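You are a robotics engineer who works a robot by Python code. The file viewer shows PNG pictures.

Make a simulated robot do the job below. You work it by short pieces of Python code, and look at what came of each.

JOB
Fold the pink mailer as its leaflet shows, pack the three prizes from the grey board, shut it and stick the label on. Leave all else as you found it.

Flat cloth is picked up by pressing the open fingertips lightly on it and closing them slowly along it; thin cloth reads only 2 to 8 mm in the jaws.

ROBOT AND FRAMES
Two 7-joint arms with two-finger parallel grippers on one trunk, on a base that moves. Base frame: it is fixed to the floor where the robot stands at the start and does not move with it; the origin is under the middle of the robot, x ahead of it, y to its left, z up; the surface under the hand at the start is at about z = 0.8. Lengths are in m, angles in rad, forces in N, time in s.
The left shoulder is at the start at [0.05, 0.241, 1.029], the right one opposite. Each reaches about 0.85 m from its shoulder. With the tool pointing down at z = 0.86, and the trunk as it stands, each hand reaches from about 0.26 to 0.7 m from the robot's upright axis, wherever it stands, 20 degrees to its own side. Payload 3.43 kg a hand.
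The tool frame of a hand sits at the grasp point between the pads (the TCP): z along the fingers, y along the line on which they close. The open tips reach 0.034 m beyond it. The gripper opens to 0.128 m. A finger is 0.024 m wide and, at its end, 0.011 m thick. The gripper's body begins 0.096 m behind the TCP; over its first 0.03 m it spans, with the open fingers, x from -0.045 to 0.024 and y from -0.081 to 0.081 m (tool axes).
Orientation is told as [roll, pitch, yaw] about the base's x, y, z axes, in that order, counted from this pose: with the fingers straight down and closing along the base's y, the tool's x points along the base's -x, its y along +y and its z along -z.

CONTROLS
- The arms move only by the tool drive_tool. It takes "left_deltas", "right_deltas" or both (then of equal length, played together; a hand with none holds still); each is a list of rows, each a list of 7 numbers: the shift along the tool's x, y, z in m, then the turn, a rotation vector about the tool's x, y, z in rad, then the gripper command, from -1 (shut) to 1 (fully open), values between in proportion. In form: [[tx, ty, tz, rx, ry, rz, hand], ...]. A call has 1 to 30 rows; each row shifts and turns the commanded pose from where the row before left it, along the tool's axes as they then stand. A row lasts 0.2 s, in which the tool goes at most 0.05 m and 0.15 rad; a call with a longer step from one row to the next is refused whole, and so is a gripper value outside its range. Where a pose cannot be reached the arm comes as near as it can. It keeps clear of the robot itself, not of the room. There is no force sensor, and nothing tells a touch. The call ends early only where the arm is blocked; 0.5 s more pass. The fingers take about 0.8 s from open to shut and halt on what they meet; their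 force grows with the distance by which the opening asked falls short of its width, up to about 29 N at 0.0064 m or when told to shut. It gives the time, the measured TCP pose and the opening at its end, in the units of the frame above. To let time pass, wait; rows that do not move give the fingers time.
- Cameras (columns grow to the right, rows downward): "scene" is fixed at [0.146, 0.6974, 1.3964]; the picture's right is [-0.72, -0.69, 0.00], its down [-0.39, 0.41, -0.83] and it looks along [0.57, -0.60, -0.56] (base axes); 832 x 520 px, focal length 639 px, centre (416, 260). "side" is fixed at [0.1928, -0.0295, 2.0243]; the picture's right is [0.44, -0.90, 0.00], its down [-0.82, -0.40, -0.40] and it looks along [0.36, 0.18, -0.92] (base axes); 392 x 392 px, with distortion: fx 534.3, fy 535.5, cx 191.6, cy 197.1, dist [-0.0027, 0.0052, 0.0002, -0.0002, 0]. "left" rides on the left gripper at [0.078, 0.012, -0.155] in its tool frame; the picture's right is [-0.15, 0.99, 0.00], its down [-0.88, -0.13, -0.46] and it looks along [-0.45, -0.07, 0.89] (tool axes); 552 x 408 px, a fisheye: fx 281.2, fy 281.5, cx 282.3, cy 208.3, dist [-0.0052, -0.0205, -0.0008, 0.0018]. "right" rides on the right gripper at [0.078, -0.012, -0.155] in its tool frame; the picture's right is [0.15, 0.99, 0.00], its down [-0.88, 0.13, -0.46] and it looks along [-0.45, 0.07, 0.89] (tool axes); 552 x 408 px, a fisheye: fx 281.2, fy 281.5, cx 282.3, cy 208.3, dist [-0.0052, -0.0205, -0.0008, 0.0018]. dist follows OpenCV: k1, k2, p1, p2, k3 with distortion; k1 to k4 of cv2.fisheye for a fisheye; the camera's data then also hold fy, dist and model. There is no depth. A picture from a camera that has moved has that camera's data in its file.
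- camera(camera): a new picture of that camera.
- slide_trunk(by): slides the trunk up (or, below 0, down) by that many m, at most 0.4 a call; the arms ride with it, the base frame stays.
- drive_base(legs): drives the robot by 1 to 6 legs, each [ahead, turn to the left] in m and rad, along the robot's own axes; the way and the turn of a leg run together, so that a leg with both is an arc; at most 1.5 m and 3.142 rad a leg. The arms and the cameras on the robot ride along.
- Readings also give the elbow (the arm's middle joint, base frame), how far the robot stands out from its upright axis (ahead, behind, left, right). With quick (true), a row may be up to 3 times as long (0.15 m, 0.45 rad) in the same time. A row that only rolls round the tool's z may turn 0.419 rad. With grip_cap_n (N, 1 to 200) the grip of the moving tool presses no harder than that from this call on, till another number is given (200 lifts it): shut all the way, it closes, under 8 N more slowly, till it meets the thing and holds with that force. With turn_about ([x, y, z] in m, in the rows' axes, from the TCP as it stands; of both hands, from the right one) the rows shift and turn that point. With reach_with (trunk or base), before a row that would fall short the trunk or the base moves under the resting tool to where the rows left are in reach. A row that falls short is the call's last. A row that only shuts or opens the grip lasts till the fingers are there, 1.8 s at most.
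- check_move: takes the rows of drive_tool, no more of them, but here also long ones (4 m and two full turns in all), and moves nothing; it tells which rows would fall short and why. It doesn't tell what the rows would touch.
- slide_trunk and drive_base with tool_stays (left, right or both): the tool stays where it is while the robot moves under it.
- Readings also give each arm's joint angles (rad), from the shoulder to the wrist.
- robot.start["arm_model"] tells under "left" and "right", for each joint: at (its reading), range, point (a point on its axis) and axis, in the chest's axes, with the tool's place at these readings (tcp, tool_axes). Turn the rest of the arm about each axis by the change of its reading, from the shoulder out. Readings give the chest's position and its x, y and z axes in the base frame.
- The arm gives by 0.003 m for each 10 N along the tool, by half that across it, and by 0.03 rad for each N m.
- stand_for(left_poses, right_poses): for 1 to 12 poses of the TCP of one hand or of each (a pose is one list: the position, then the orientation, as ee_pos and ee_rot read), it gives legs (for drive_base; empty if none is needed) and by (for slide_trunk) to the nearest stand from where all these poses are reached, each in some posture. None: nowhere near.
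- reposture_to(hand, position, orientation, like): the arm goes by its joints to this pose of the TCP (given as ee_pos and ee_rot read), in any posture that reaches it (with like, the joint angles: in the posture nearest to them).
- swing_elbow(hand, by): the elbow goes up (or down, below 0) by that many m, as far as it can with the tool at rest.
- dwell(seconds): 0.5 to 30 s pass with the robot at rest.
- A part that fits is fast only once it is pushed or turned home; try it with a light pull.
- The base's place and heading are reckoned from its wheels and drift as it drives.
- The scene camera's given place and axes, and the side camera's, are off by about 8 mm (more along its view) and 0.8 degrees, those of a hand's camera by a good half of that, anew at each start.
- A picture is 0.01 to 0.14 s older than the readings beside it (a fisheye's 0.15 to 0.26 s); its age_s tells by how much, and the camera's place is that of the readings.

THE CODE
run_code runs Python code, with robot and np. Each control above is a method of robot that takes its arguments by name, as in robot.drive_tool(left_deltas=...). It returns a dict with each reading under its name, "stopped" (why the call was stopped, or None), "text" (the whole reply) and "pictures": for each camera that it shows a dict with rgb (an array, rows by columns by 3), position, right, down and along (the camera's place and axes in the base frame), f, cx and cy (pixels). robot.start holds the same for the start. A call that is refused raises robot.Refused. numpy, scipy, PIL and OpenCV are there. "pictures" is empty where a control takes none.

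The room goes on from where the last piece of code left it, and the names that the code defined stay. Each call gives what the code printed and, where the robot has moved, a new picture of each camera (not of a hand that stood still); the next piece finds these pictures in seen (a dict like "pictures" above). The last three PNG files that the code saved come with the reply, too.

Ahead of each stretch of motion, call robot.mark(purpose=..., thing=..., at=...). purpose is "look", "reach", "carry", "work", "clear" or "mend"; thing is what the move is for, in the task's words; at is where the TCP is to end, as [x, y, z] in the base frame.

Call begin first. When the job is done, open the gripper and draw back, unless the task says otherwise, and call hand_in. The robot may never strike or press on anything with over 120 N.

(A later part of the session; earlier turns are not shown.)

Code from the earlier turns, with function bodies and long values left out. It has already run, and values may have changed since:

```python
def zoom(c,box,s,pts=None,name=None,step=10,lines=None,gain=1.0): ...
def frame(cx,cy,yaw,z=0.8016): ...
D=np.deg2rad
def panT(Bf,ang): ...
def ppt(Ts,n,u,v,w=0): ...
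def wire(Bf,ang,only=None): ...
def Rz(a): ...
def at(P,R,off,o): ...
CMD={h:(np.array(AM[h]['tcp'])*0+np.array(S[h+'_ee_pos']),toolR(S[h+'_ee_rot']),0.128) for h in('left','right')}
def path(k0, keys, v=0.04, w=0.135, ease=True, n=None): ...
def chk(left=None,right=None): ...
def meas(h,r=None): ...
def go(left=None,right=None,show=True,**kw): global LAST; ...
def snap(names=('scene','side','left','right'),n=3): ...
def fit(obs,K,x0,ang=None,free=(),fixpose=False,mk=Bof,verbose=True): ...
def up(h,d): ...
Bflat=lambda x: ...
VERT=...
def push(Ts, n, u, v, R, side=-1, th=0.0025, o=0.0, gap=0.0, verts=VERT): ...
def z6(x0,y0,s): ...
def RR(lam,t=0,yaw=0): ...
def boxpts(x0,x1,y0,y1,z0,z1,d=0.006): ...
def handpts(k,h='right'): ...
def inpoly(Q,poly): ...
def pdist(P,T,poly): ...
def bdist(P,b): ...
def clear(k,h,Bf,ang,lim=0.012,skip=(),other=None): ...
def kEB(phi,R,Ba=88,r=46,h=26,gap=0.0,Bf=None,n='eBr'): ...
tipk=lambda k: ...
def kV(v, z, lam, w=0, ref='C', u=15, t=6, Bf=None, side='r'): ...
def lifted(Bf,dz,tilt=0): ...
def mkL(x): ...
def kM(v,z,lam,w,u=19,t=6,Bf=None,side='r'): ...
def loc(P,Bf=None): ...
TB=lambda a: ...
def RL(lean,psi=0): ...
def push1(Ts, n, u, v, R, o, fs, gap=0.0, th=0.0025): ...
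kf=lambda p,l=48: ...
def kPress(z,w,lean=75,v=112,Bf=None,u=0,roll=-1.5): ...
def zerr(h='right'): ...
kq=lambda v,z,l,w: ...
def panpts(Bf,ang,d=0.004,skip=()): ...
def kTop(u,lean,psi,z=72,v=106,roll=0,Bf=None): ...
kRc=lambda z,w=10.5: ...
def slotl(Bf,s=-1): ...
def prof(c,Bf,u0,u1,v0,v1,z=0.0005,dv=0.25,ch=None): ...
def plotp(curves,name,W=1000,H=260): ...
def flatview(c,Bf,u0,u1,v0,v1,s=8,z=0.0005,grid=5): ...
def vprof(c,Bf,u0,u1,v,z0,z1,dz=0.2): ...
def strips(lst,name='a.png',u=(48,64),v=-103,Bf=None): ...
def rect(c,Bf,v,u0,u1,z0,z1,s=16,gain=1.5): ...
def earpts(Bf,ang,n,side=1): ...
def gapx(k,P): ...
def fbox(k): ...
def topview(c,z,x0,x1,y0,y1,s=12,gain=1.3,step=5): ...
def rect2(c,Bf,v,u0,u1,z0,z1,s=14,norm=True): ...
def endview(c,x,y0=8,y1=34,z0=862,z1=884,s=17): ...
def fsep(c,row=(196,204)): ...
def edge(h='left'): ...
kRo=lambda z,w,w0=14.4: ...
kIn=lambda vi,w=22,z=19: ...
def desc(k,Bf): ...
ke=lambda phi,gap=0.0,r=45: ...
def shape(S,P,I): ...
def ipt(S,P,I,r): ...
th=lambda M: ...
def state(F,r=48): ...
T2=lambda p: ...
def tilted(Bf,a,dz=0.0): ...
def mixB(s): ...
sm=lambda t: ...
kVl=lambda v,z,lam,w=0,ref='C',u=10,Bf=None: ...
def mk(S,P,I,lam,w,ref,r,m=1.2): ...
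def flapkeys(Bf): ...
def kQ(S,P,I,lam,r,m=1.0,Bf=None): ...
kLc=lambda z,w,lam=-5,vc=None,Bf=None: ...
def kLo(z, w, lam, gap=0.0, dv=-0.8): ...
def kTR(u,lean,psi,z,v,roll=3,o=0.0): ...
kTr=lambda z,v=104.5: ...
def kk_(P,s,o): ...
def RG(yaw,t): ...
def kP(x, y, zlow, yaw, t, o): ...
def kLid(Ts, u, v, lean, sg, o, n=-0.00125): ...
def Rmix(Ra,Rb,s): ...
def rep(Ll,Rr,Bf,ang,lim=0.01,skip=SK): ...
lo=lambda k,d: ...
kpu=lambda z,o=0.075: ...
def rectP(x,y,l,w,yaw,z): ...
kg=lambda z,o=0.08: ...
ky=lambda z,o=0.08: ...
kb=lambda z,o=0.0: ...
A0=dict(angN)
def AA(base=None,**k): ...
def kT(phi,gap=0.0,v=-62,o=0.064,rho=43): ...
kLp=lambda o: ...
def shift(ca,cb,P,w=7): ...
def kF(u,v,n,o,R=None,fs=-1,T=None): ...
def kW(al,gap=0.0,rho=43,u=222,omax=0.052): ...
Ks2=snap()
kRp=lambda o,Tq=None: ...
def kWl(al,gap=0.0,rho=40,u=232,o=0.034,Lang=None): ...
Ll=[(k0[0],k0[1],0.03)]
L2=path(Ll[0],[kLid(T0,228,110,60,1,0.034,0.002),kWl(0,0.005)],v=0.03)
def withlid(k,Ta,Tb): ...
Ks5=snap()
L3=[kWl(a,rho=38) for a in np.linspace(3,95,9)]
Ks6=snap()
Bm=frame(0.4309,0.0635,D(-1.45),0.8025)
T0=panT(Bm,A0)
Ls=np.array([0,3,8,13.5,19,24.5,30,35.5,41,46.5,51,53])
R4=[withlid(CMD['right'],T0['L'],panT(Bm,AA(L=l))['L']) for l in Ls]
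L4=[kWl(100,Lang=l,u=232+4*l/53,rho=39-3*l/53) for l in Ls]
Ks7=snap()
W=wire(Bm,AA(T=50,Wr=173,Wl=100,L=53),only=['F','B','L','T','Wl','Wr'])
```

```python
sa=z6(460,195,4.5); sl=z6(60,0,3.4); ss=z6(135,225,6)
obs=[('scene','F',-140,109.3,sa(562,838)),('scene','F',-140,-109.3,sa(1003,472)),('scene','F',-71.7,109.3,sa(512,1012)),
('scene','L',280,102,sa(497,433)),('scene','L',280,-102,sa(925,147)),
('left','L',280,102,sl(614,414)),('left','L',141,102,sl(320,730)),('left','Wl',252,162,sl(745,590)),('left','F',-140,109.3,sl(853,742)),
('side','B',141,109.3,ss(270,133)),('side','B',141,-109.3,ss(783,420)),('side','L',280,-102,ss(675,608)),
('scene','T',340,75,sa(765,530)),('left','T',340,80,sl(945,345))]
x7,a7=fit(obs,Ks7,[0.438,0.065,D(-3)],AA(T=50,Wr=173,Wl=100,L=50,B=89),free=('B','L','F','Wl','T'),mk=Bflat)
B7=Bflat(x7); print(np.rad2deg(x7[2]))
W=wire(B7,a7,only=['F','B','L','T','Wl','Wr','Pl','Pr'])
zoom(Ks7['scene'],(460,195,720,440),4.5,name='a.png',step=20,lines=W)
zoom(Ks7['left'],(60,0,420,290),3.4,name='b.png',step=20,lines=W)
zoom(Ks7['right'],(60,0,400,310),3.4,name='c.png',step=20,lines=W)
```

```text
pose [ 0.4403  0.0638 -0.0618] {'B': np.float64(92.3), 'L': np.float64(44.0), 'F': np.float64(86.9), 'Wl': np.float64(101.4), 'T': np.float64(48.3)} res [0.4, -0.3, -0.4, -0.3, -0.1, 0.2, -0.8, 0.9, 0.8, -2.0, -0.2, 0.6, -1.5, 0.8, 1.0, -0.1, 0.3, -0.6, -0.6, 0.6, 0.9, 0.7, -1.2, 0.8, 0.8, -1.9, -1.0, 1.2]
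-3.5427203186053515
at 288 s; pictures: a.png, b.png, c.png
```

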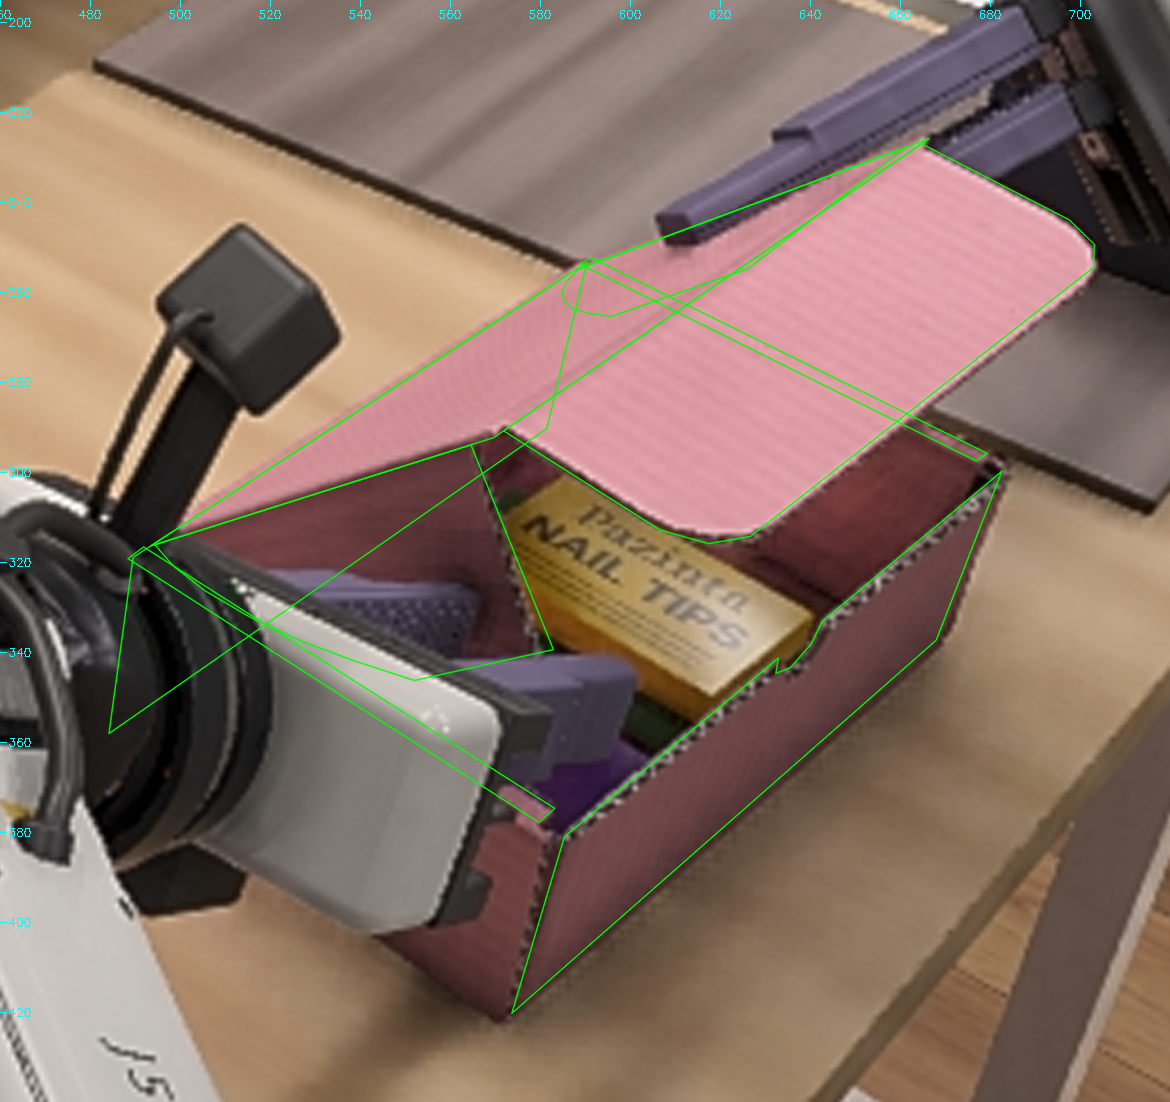

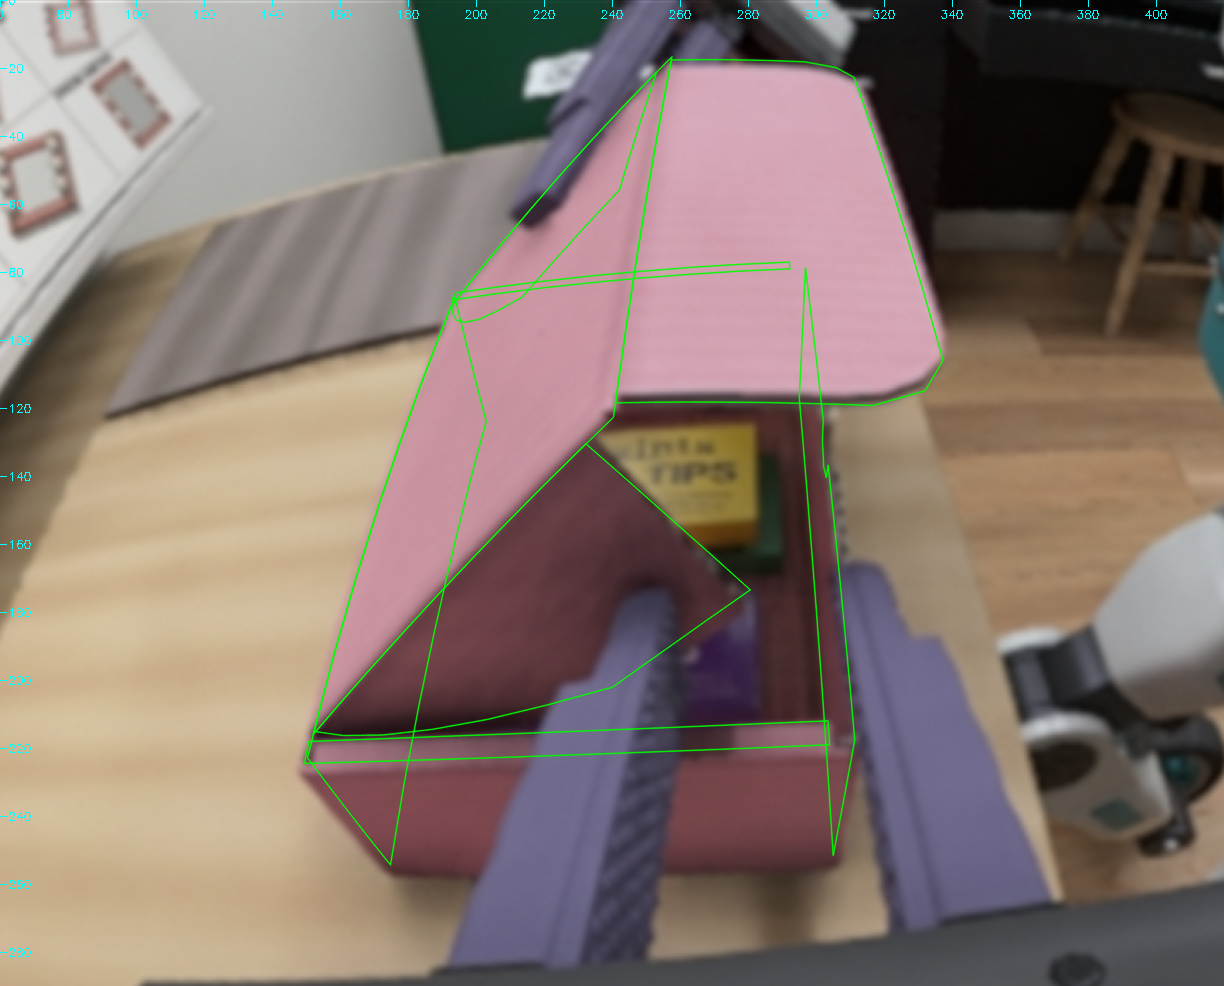

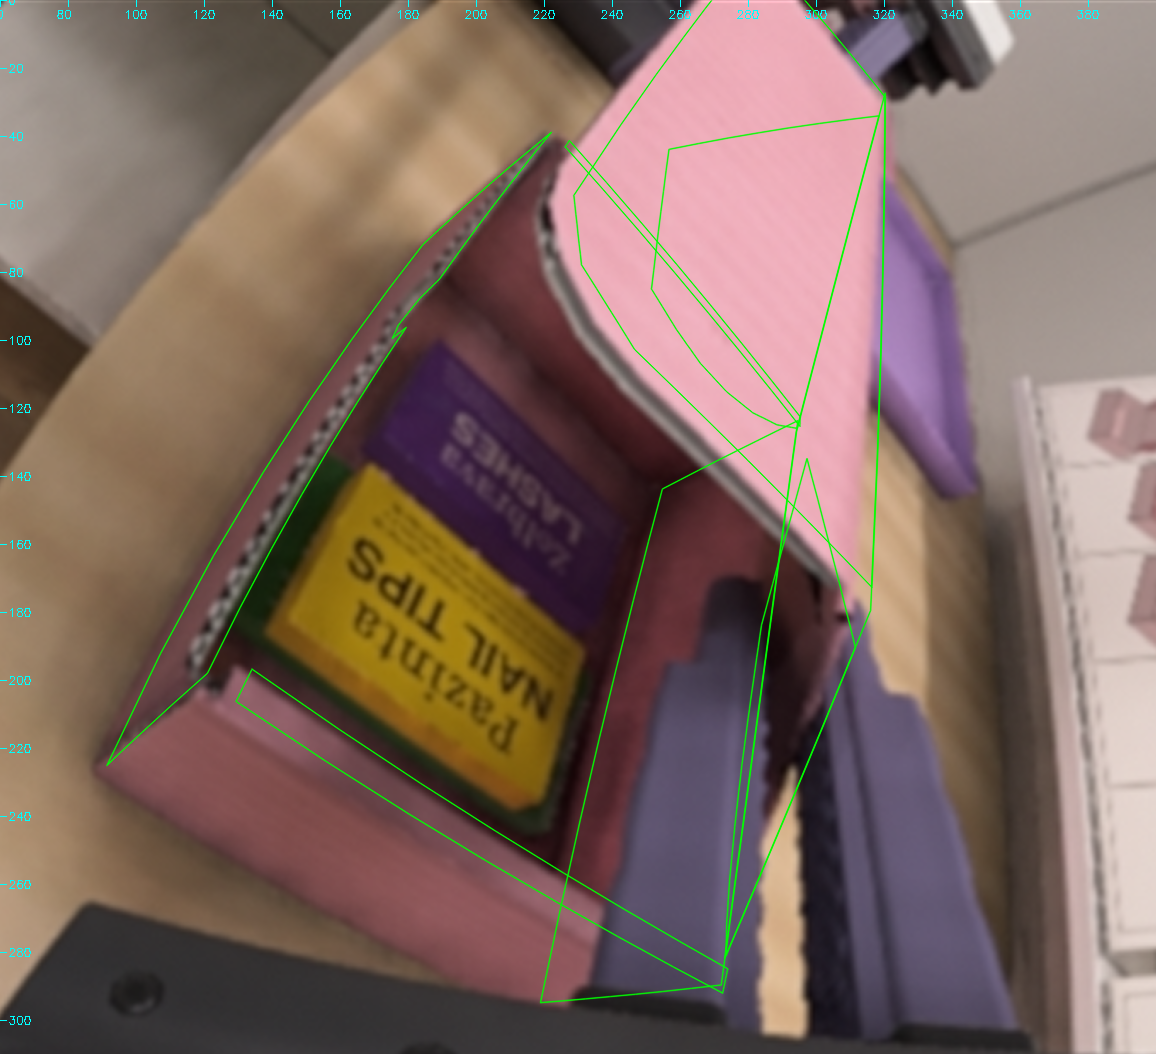

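```python
print(VERT)
T7=panT(B7,a7)
RLp=Rz(np.rad2deg(x7[2]))@RL(60)
def kLtop(Tq,r=50,v=15,gap=0.0,R=None):
    # shut left fingers; the tip's front lower corner on the lid's outer face at r from the hinge
    R=RLp if R is None else R
    P=ppt(Tq,'L',141+r,v)-Tq['L'][:3,2]*(0.002+gap)
    return at(P,R,[-0.012,0.011,0.034],0.0)
k0=CMD['left']; kc=kLtop(T7)
print(kc[0],RLp.round(2))
Ll=path(k0,[(k0[0]+np.array([0.004,0.02,0.002]),k0[1],0.028),(kLtop(T7,50,132,0.012)[0],RLp,0.0),kLtop(T7,50,90,0.014),kLtop(T7,50,25,0.009),kLtop(T7,50,15,0.004)],v=0.032)+[kLtop(T7,50,15,-0.002)]
rep(Ll,None,B7,AA(a7,Wl=90),0.012); chk(Ll,None)
```

```text
[[ 0.012  0.011  0.   ]
 [ 0.012 -0.011  0.   ]
 [-0.012  0.011  0.   ]
 [-0.012 -0.011  0.   ]
 [ 0.012  0.018 -0.04 ]
 [ 0.012 -0.018 -0.04 ]
 [-0.012  0.018 -0.04 ]
 [-0.012 -0.018 -0.04 ]]
[0.48777773 0.0994226  0.93515931] [[-0.03 -1.   -0.05]
 [-0.5   0.06 -0.86]
 [ 0.87 -0.   -0.5 ]]
0 [0.399 0.219 0.928] 29 [ 0.433 -0.026  0.936] 0 L:  | R: f+/L:0 f+/Wr:0 f-/L:2 f-/Wr:0
1 [0.422 0.219 0.933] 19 [ 0.433 -0.026  0.936] 0 L:  | R: f+/L:0 f+/Wr:0 f-/L:2 f-/Wr:0
2 [0.464 0.218 0.938] 8 [ 0.433 -0.026  0.936] 0 L:  | R: f+/L:0 f+/Wr:0 f-/L:2 f-/Wr:0
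3 [0.498 0.217 0.943] 1 [ 0.433 -0.026  0.936] 0 L:  | R: f+/L:0 f+/Wr:0 f-/L:2 f-/Wr:0
4 [0.503 0.207 0.945] 0 [ 0.433 -0.026  0.936] 0 L:  | R: f+/L:0 f+/Wr:0 f-/L:2 f-/Wr:0
5 [0.502 0.171 0.945] 0 [ 0.433 -0.026  0.936] 0 L:  | R: f+/L:0 f+/Wr:0 f-/L:2 f-/Wr:0
6 [0.499 0.14  0.944] 0 [ 0.433 -0.026  0.936] 0 L:  | R: f+/L:0 f+/Wr:0 f-/L:2 f-/Wr:0
7 [0.495 0.11  0.942] 0 [ 0.433 -0.026  0.936] 0 L: f+/L:11 | R: f+/L:0 f+/Wr:0 f-/L:2 f-/Wr:0
8 [0.491 0.099 0.938] 0 [ 0.433 -0.026  0.936] 0 L: f+/L:6 | R: f+/L:0 f+/Wr:0 f-/L:2 f-/Wr:0
9 [0.486 0.1   0.934] 0 [ 0.433 -0.026  0.936] 0 L: f+/L:0 f-/L:8 | R: f+/L:0 f+/Wr:0 f-/L:2 f-/Wr:0
10 rows: every row is in reach
at 288 s; pictures: scene, side
```

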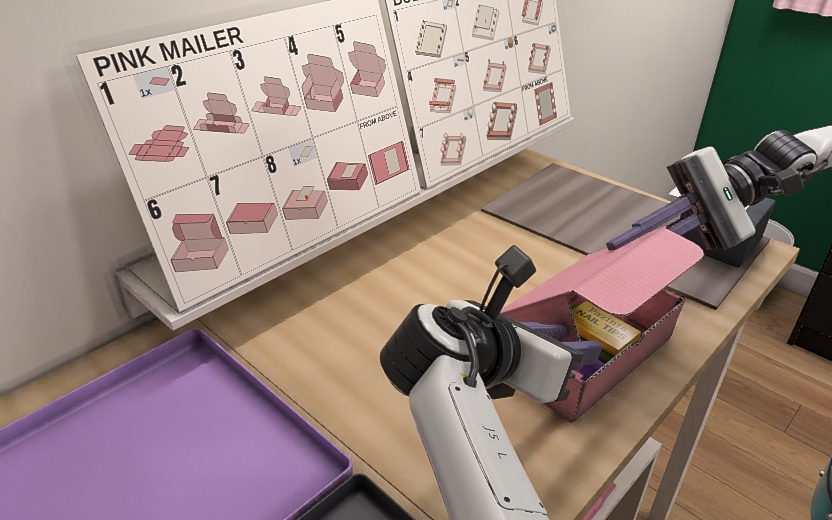

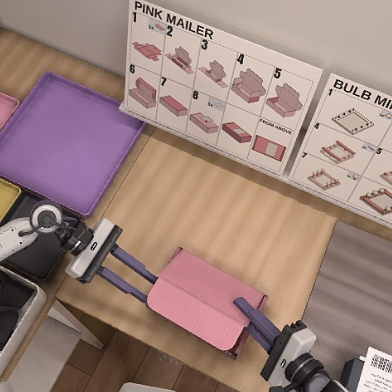

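```python
robot.mark(purpose='reach',thing='lid of the pink mailer (hold down)',at=Ll[-1][0].round(4).tolist())
go(Ll,None)
Ks8=snap()
W=wire(B7,AA(a7,Wl=90),only=['F','B','L','T','Wl','Wr','Pl','Pr'])
zoom(Ks8['scene'],(460,195,720,440),4.5,name='a.png',step=20,lines=W)
zoom(Ks8['left'],(160,0,520,290),3.4,name='b.png',step=20,lines=W)
zoom(Ks8['right'],(60,0,400,310),3.4,name='c.png',step=20,lines=W)
```

```text
>> ["left joints allow a turn about the tool's z of: [1.92, -4.712]"]
left pos [0.4873 0.0999 0.935 ] err mm [0.9 0.4 1.3] rot err deg [-0.11 -0.14 -0.04] open 0.0 q [ 1.62  0.92 -1.57  1.59 -0.6   1.07 -1.2 ]
right pos [ 0.4327 -0.0247  0.9364] err mm [0.1 1.3 0.5] rot err deg [ 0.05 -0.26 -0.02] open 0.0079 q [ 1.49  1.06 -1.55  2.28 -1.84  0.35 -0.69]
t 290.2 stopped None chest [-0.0013, -0.0006, 1.032] base [-0.0007, -0.0022, -0.001]
at 290 s; pictures: scene, left, side, a.png, b.png, c.png
```

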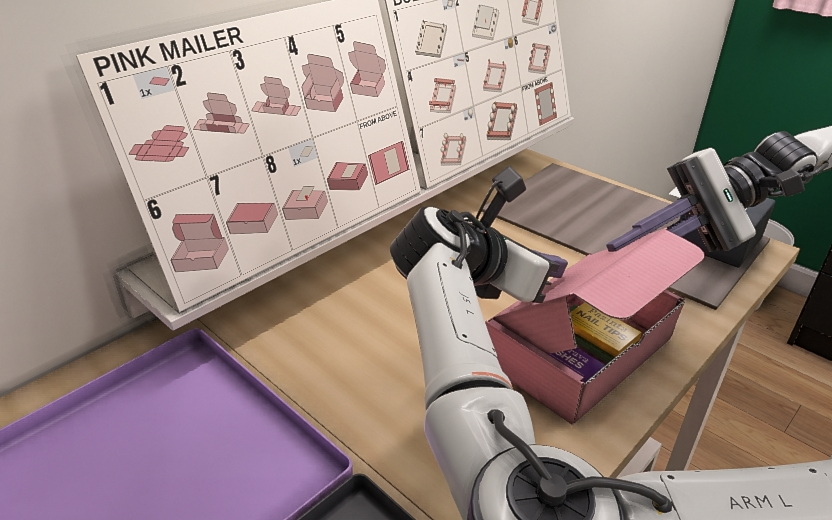

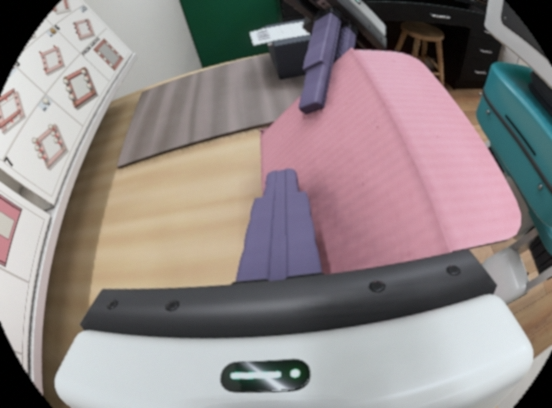

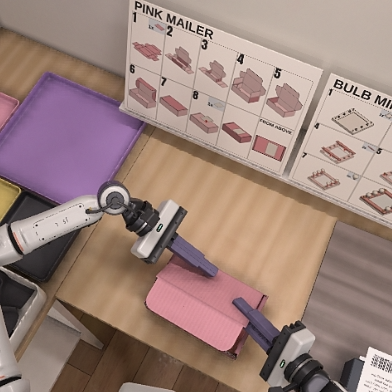

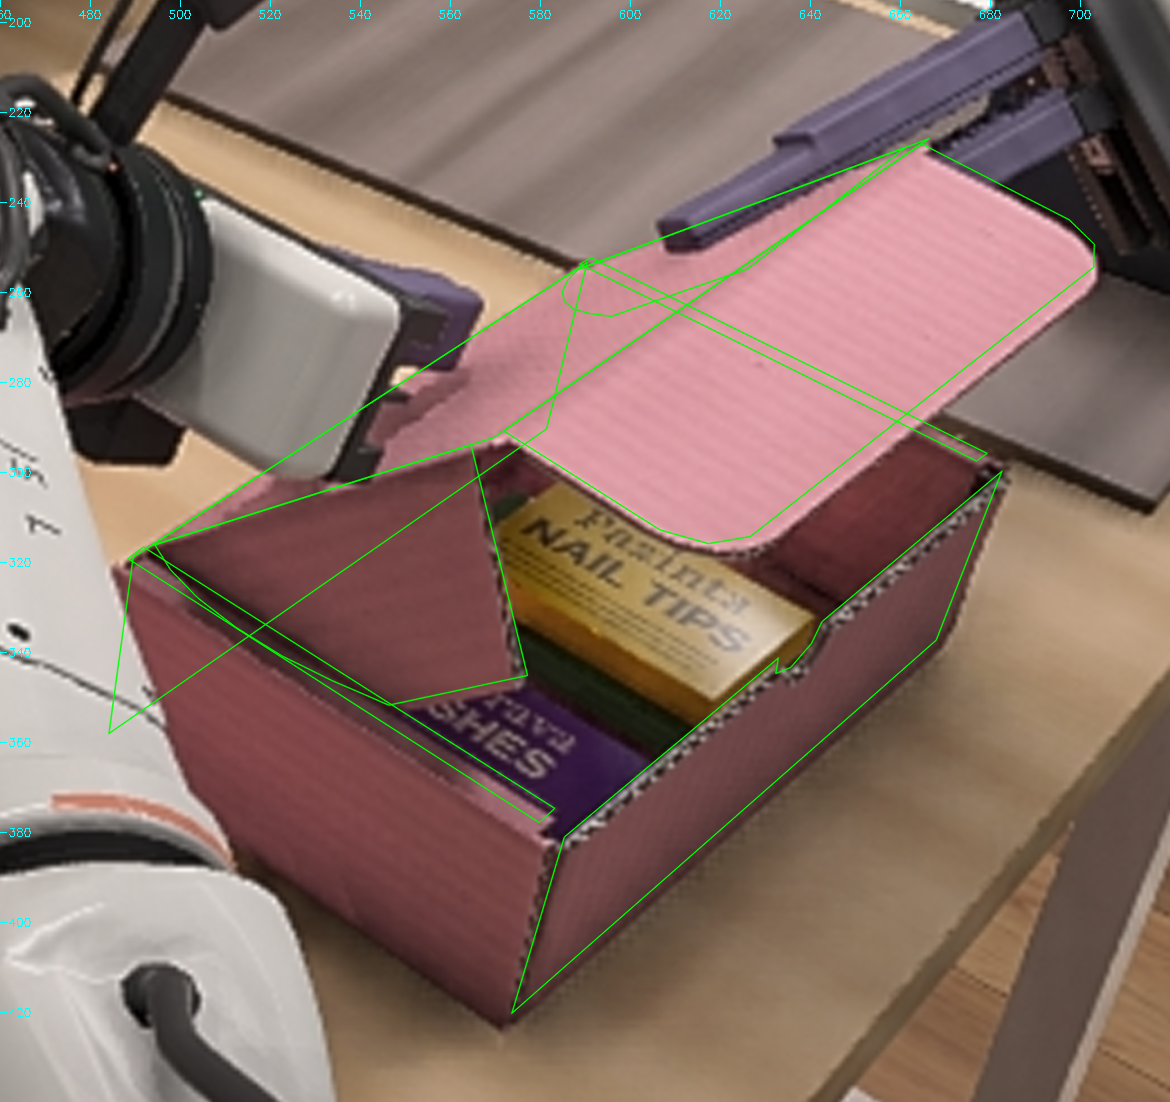

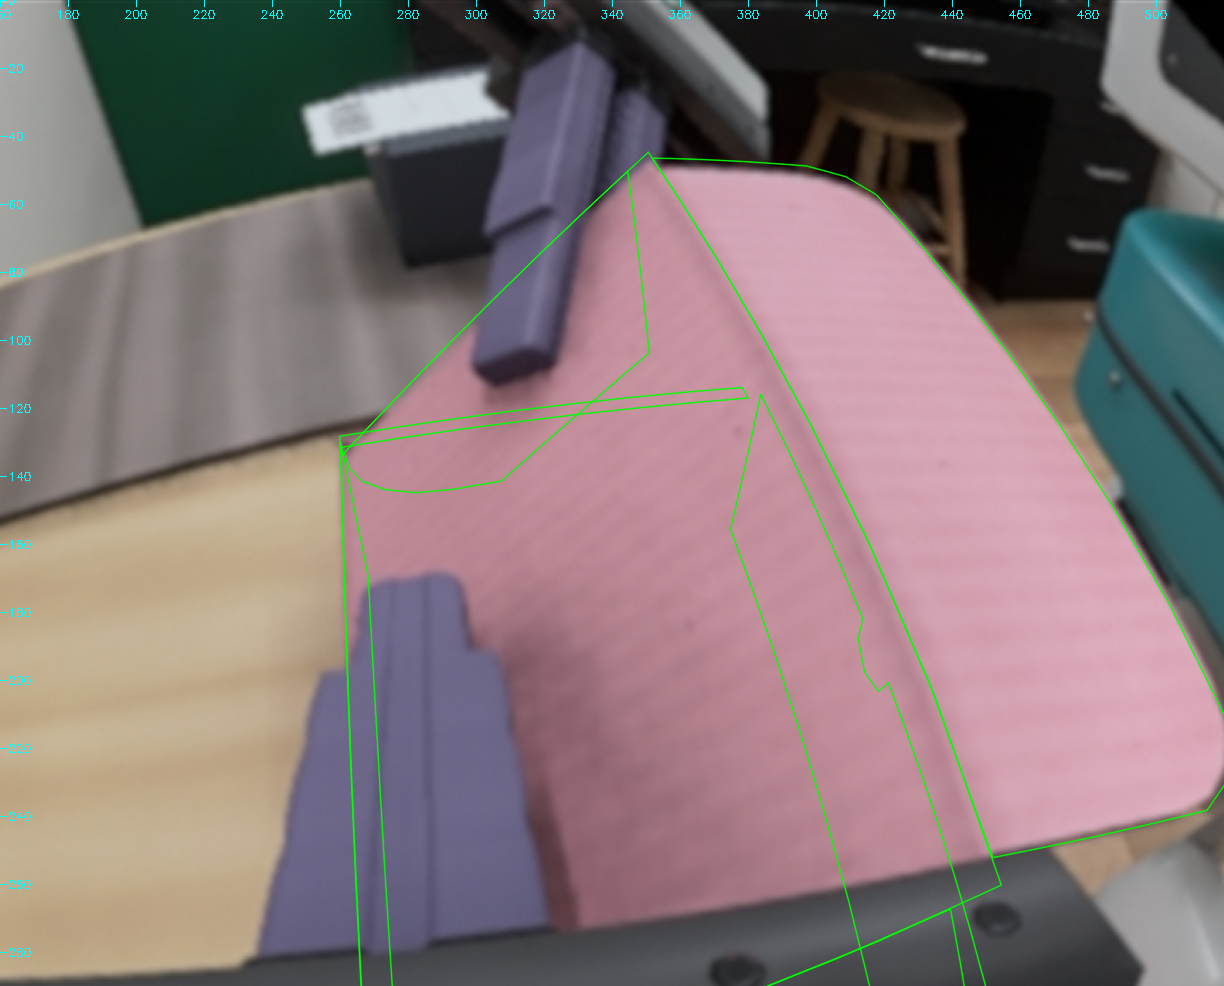

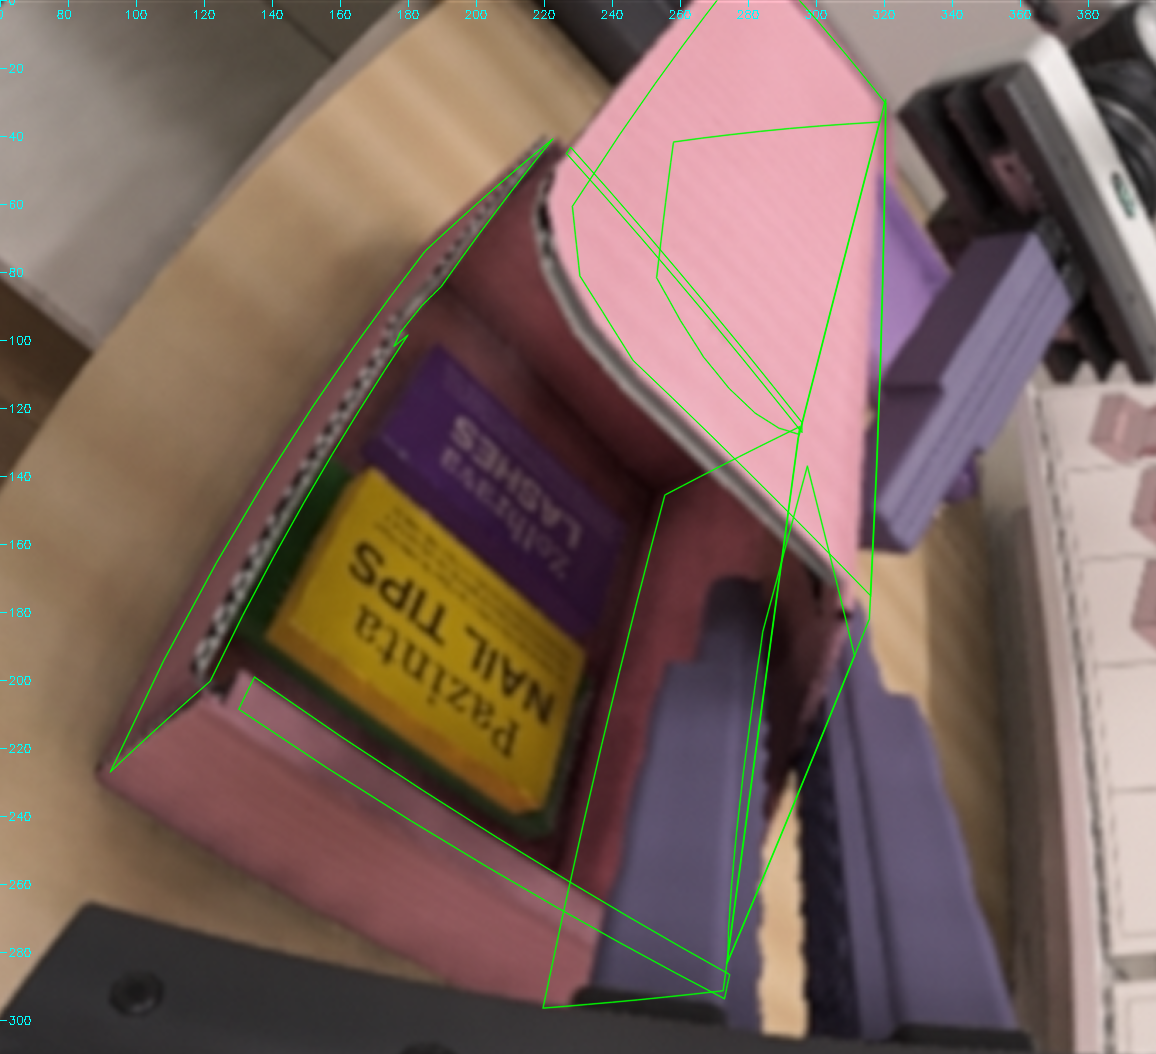

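```python
B8=frame(0.4395,0.0645,x7[2],0.8025); a8=AA(a7,B=91.5,L=46,Wl=90); T8=panT(B8,a8); yaw8=np.rad2deg(x7[2])
RK=Rz(-20+yaw8)@RR(50,0,-90); print(RK.round(2))
def kTk(Tq,rho,v=0,gap=0.0,R=None): return push(Tq,'T',280+rho,v,RK if R is None else R,-1,0.002,0.0,gap)
k0=CMD['right']; zt=k0[1][:,2]; en=T8['L'][:3,2]
r1=(k0[0],k0[1],0.02); r2=(k0[0]-zt*0.03+en*0.006,k0[1],0.034); r3=(k0[0]-zt*0.078+en*0.008,k0[1],0.036)
ks=kTk(T8,48,0,0.008); print(ks[0])
Rr=[r1]+path(r1,[r2,r3,(np.array([0.392,-0.10,1.005]),Rmix(k0[1],RK,0.45),0.0),(np.array([0.362,-0.045,1.025]),Rmix(k0[1],RK,0.8),0.0),(ks[0]+np.array([0,-0.005,0.008]),RK,0.0),ks],v=0.028,w=0.12)
Ll=[kLtop(T7,50,15,-0.005)]
rep(Ll,Rr,B8,AA(a8,Wr=95),0.012); chk(Ll,Rr)
# the whole closing, for reach
def st(th,phi): return AA(a8,L=180-91.5-th,T=phi,Wr=90)
seq=[(42.5,48,48),(41,65,45),(39,82,42),(36,97,38),(32,106,35),(28,107,34),(24,107,33),(20,105,33)]
RC=[kTk(panT(B8,st(t,p)),r) for t,p,r in seq]; LC=[kLtop(panT(B8,st(t,p))) for t,p,r in seq]
rep(LC,RC,B8,[st(t,p) for t,p,r in seq],0.012)
print(chk(Ll*len(Rr)+LC,Rr+RC)['text'])
```

```text
[[ 0.26  0.92  0.31]
 [ 0.59 -0.4   0.7 ]
 [ 0.77  0.   -0.64]]
[0.34689395 0.0457117  1.00251783]
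0 [0.484 0.1   0.932] 0 [ 0.433 -0.026  0.936] 20 L: f+/L:0 f-/L:5 | R: f+/L:8 f+/Wr:9 f-/L:10 f-/Wr:0
1 [0.484 0.1   0.932] 0 [ 0.424 -0.04   0.939] 30 L: f+/L:0 f-/L:5 | R: f+/L:10 f+/Wr:11 f-/Wr:0
2 [0.484 0.1   0.932] 0 [ 0.41  -0.065  0.945] 35 L: f+/L:0 f-/L:5 | R: f+/L:9 f+/Wr:9 f-/Wr:0
3 [0.484 0.1   0.932] 0 [ 0.398 -0.09   0.954] 36 L: f+/L:0 f-/L:5 | R: 
4 [0.484 0.1   0.932] 0 [ 0.395 -0.095  0.965] 32 L: f+/L:0 f-/L:5 | R: 
5 [0.484 0.1   0.932] 0 [ 0.394 -0.098  0.98 ] 20 L: f+/L:0 f-/L:5 | R: 
6 [0.484 0.1   0.932] 0 [ 0.394 -0.1    0.994] 6 L: f+/L:0 f-/L:5 | R: 
7 [0.484 0.1   0.932] 0 [ 0.392 -0.1    1.005] 0 L: f+/L:0 f-/L:5 | R: 
8 [0.484 0.1   0.932] 0 [ 0.384 -0.089  1.015] 0 L: f+/L:0 f-/L:5 | R: 
9 [0.484 0.1   0.932] 0 [ 0.37  -0.066  1.022] 0 L: f+/L:0 f-/L:5 | R: 
10 [0.484 0.1   0.932] 0 [ 0.361 -0.041  1.025] 0 L: f+/L:0 f-/L:5 | R: 
11 [0.484 0.1   0.932] 0 [ 0.354 -0.014  1.023] 0 L: f+/L:0 f-/L:5 | R: 
12 [0.484 0.1   0.932] 0 [0.349 0.016 1.019] 0 L: f+/L:0 f-/L:5 | R: 
13 [0.484 0.1   0.932] 0 [0.347 0.04  1.011] 0 L: f+/L:0 f-/L:5 | R: 
14 [0.484 0.1   0.932] 0 [0.347 0.046 1.003] 0 L: f+/L:0 f-/L:5 | R: f+/T:10 f-/T:11
15 rows: every row is in reach
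0 [0.487 0.1   0.934] 0 [0.348 0.046 0.995] 0 L: f+/L:2 f-/L:9 | R: f+/T:2 f-/T:3
1 [0.486 0.1   0.933] 0 [0.348 0.046 0.979] 0 L: f+/L:2 f-/L:9 | R: f+/T:2 f-/T:6
2 [0.485 0.1   0.932] 0 [0.351 0.045 0.963] 0 L: f+/L:2 f-/L:9 | R: f+/T:2 f-/T:9
3 [0.483 0.1   0.93 ] 0 [0.357 0.045 0.948] 0 L: f+/L:2 f-/L:8 | R: f+/T:2 f-/T:11
4 [0.481 0.1   0.927] 0 [0.36  0.045 0.937] 0 L: f+/L:2 f-/L:8 | R: f+/L:12 f+/T:2 f-/T:12
5 [0.479 0.101 0.924] 0 [0.357 0.045 0.928] 0 L: f+/L:2 f-/L:7 | R: f+/L:10 f+/T:2
6 [0.478 0.101 0.921] 0 [0.354 0.045 0.919] 0 L: f+/L:2 f-/L:6 | R: f+/L:8 f+/T:2
7 [0.476 0.101 0.918] 0 [0.352 0.045 0.91 ] 0 L: f+/L:2 f-/L:6 | R: f+/F:8 f+/L:8 f+/T:2 f-/F:10
23 rows: every row is in reach
every row is in reach
at 290 s; pictures: scene, side
```

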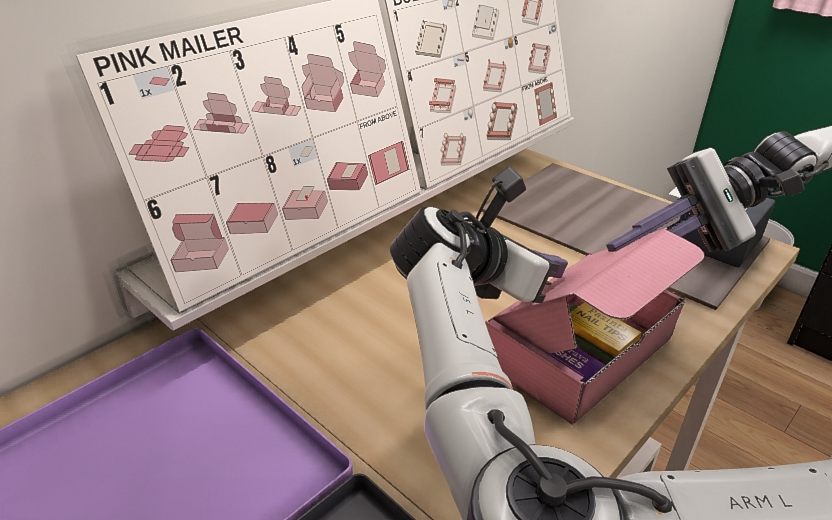

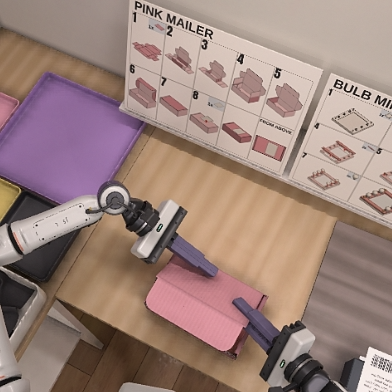

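```python
Ll=[up('left',[-0.0005,0,-0.004])]
robot.mark(purpose='reach',thing='tuck flap of the pink mailer',at=Rr[-2][0].round(4).tolist())
go(Ll,Rr[:-1])
Ks9=snap()
W=wire(B8,AA(a8,Wr=90),only=['F','B','L','T','Wl','Wr','Pl','Pr'])
zoom(Ks9['scene'],(460,195,720,440),4.5,name='a.png',step=20,lines=W)
zoom(Ks9['right'],(140,40,480,310),3.4,name='c.png',step=20,lines=W)
zoom(Ks9['side'],(135,225,305,370),6,name='b.png',lines=W)
```

```text
>> ["left joints allow a turn about the tool's z of: [1.92, -4.712]", "right joints allow a turn about the tool's z of: [2.269, -3.665]"]
left pos [0.4881 0.1003 0.9322] err mm [2.2 0.8 2.5] rot err deg [-0.23 -0.19  0.01] open 0.0 q [ 1.61  0.92 -1.57  1.59 -0.6   1.07 -1.21]
right pos [0.3487 0.0426 1.0095] err mm [ 1.8  2.9 -1.5] rot err deg [-0.21 -0.38  0.11] open 0.0003 q [ 2.    0.69 -1.49  2.3  -1.57  0.86  0.64]
t 293.4 stopped None chest [-0.0012, -0.0007, 1.0324] base [-0.0007, -0.0022, -0.001]
at 293 s; pictures: scene, right, side, a.png, c.png, b.png
```

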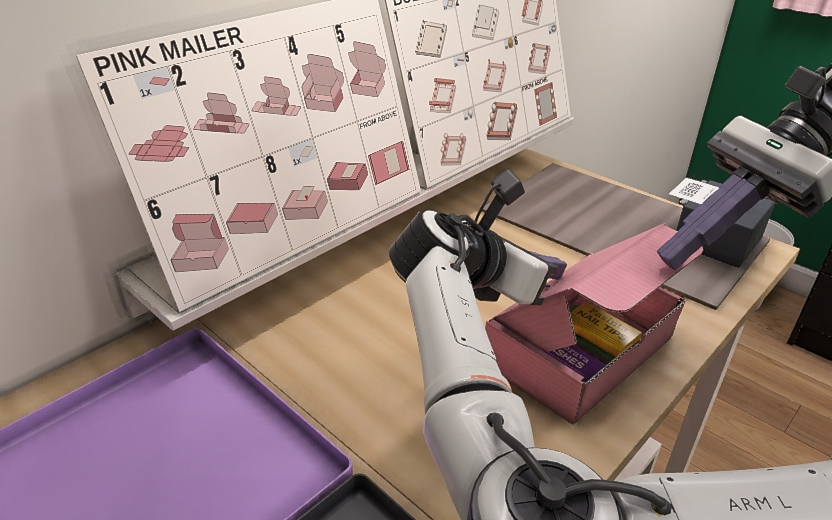

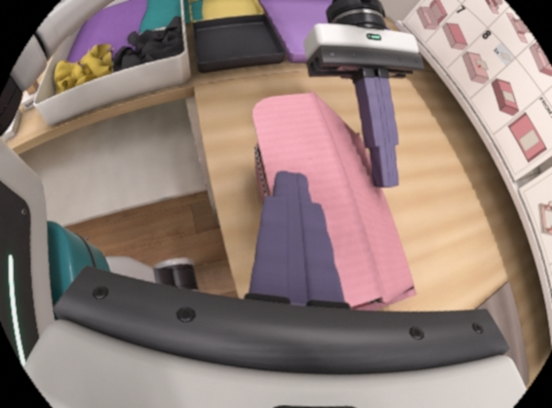

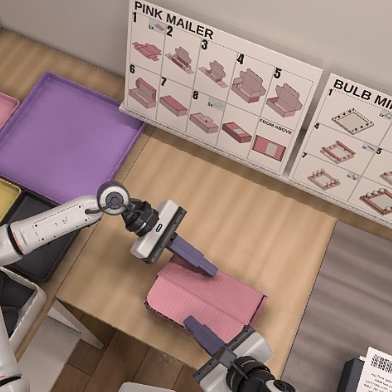

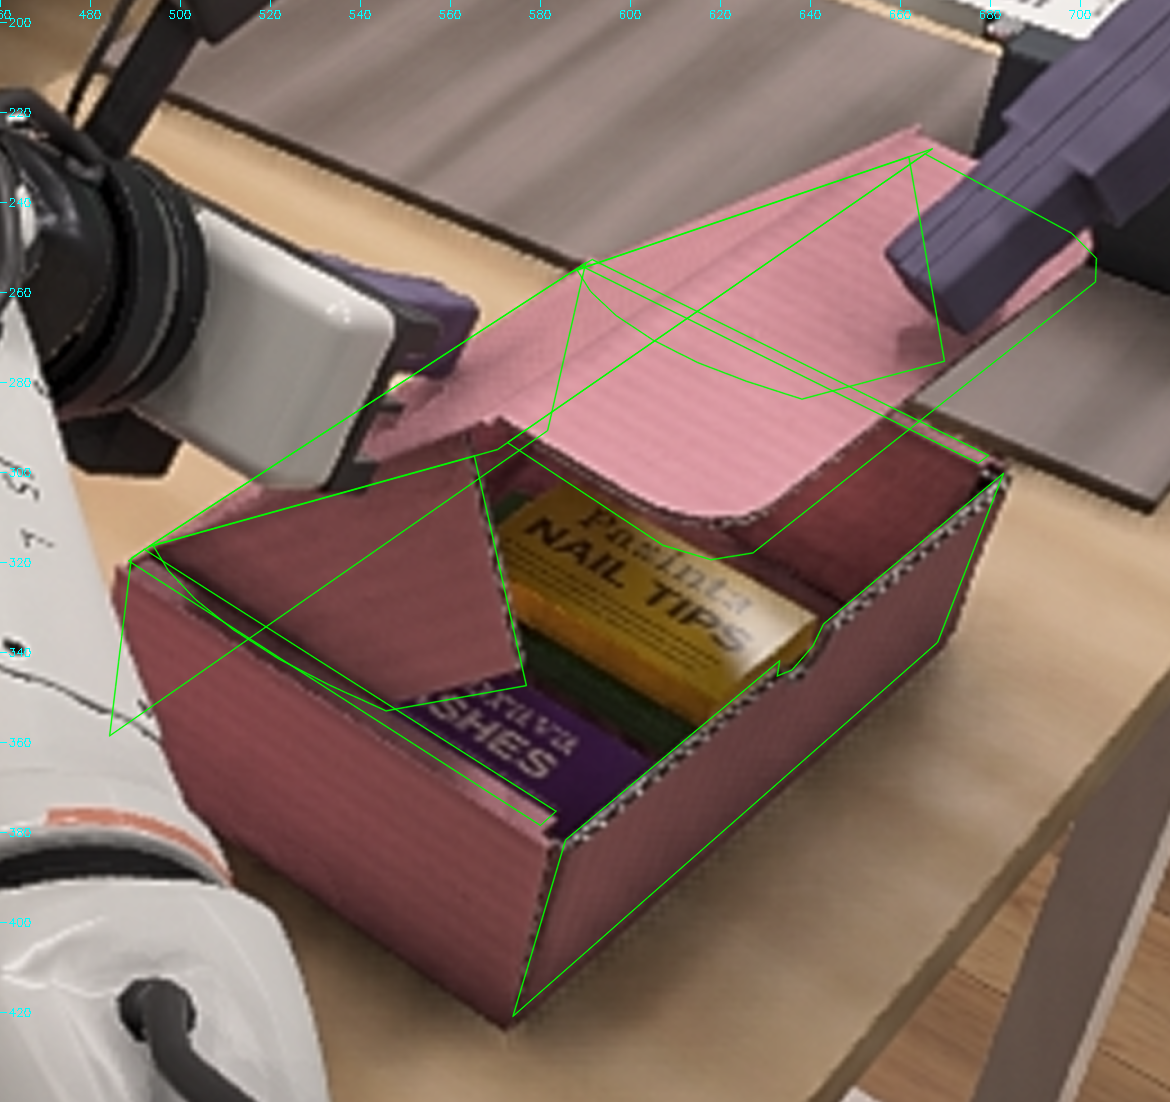

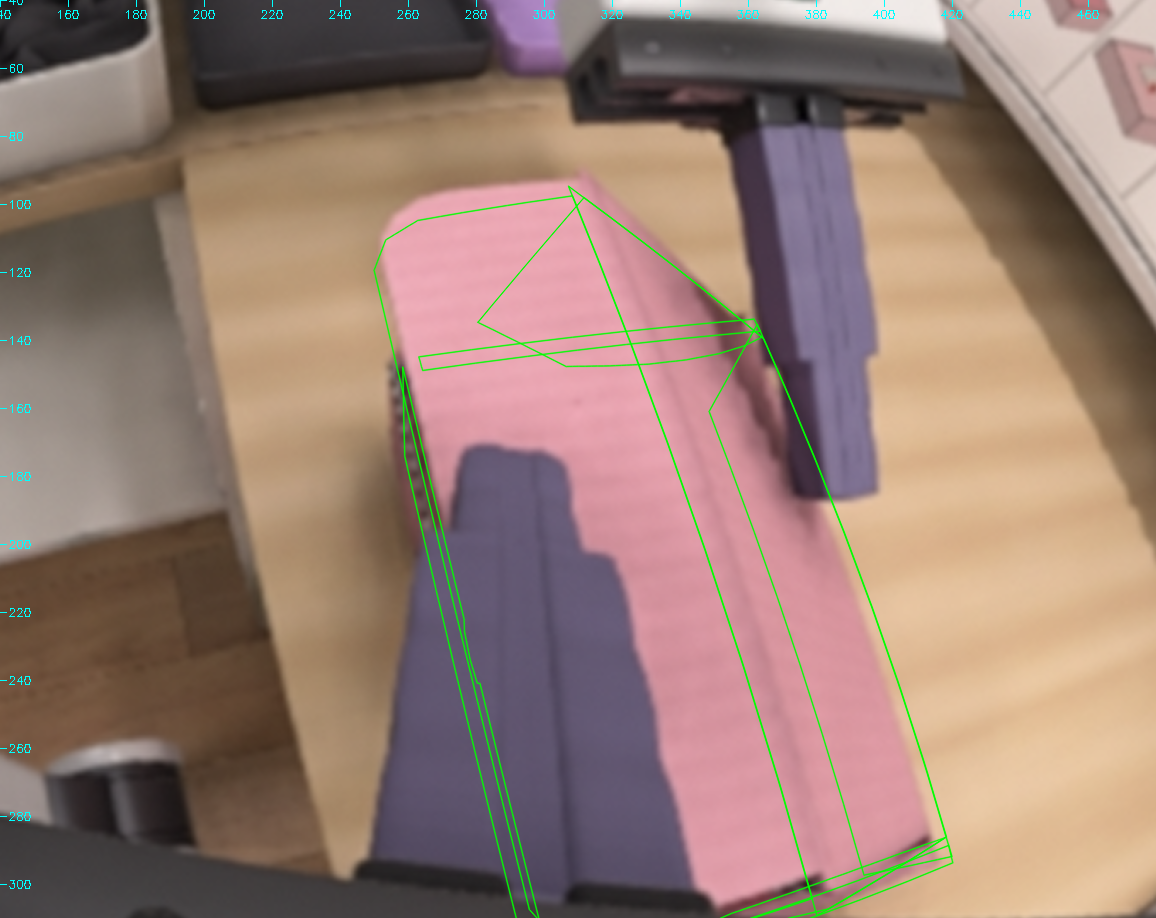

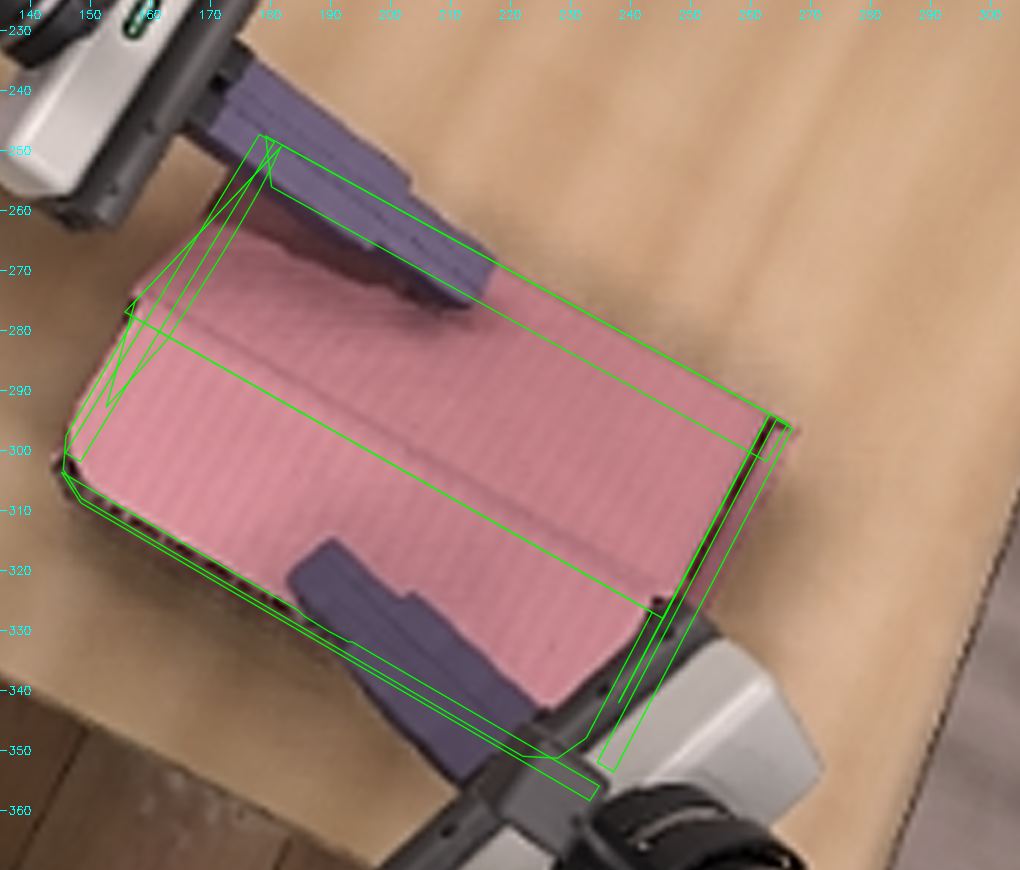

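```python
sr=z6(140,40,3.4)
obs=[('scene','F',-140,109.3,sa(563,842)),('scene','F',-140,-109.3,sa(1007,480)),('scene','F',-71.7,109.3,sa(513,1018)),
('scene','L',280,102,sa(492,426)),('scene','L',280,-102,sa(919,132)),('scene','Wl',252,162,sa(521,668)),
('side','B',141,-109.3,ss(786,424)),('side','L',280,102,ss(133,290)),
('scene','T',340,78,sa(745,516)),('right','L',280,102,sr(584,174)),('right','F',-140,109.3,sr(393,365)),('right','L',141,-102,sr(928,838))]
x9,a9=fit(obs,Ks9,[0.44,0.064,D(-3.5)],AA(T=50,Wr=90,Wl=90,L=45,B=90),free=('B','L','F','Wl','T'),mk=Bflat)
B9=Bflat(x9); T9=panT(B9,a9); print(np.rad2deg(x9[2]),'theta',180-a9['B']-a9['L'])
p,R,_=meas('left'); Pc=p+R@np.array([-0.012,0.011,0.034]); print('left corner in lid frame',loc(Pc,T9['L']))
p,R,_=CMD['left']; Pc=p+R@np.array([-0.012,0.011,0.034]); print('cmd',loc(Pc,T9['L']))
W=wire(B9,a9,only=['F','B','L','T','Wl','Wr','Pl','Pr'])
zoom(Ks9['scene'],(460,195,720,440),4.5,name='a.png',step=20,lines=W)
zoom(Ks9['right'],(330,250,450,330),9,name='b.png',gain=1.3)
zoom(Ks9['right'],(220,80,430,320),5,name='c.png',step=20,lines=W)
```

```text
pose [ 0.4382  0.0652 -0.068 ] {'B': np.float64(90.8), 'L': np.float64(44.0), 'F': np.float64(86.8), 'Wl': np.float64(89.6), 'T': np.float64(49.9)} res [0.5, 0.3, 0.2, -0.5, -0.2, 0.3, -2.3, 0.0, 0.9, -0.4, -0.2, -0.2, -0.1, 0.3, -0.7, 0.8, 1.0, 0.3, 0.3, -0.5, 1.3, -0.1, 3.2, -0.3]
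-3.895085105954864 theta 45.178591368696345
left corner in lid frame [188.5  14.7   0.9]
cmd [188.3  13.9   4.3]
at 293 s; pictures: a.png, b.png, c.png
```

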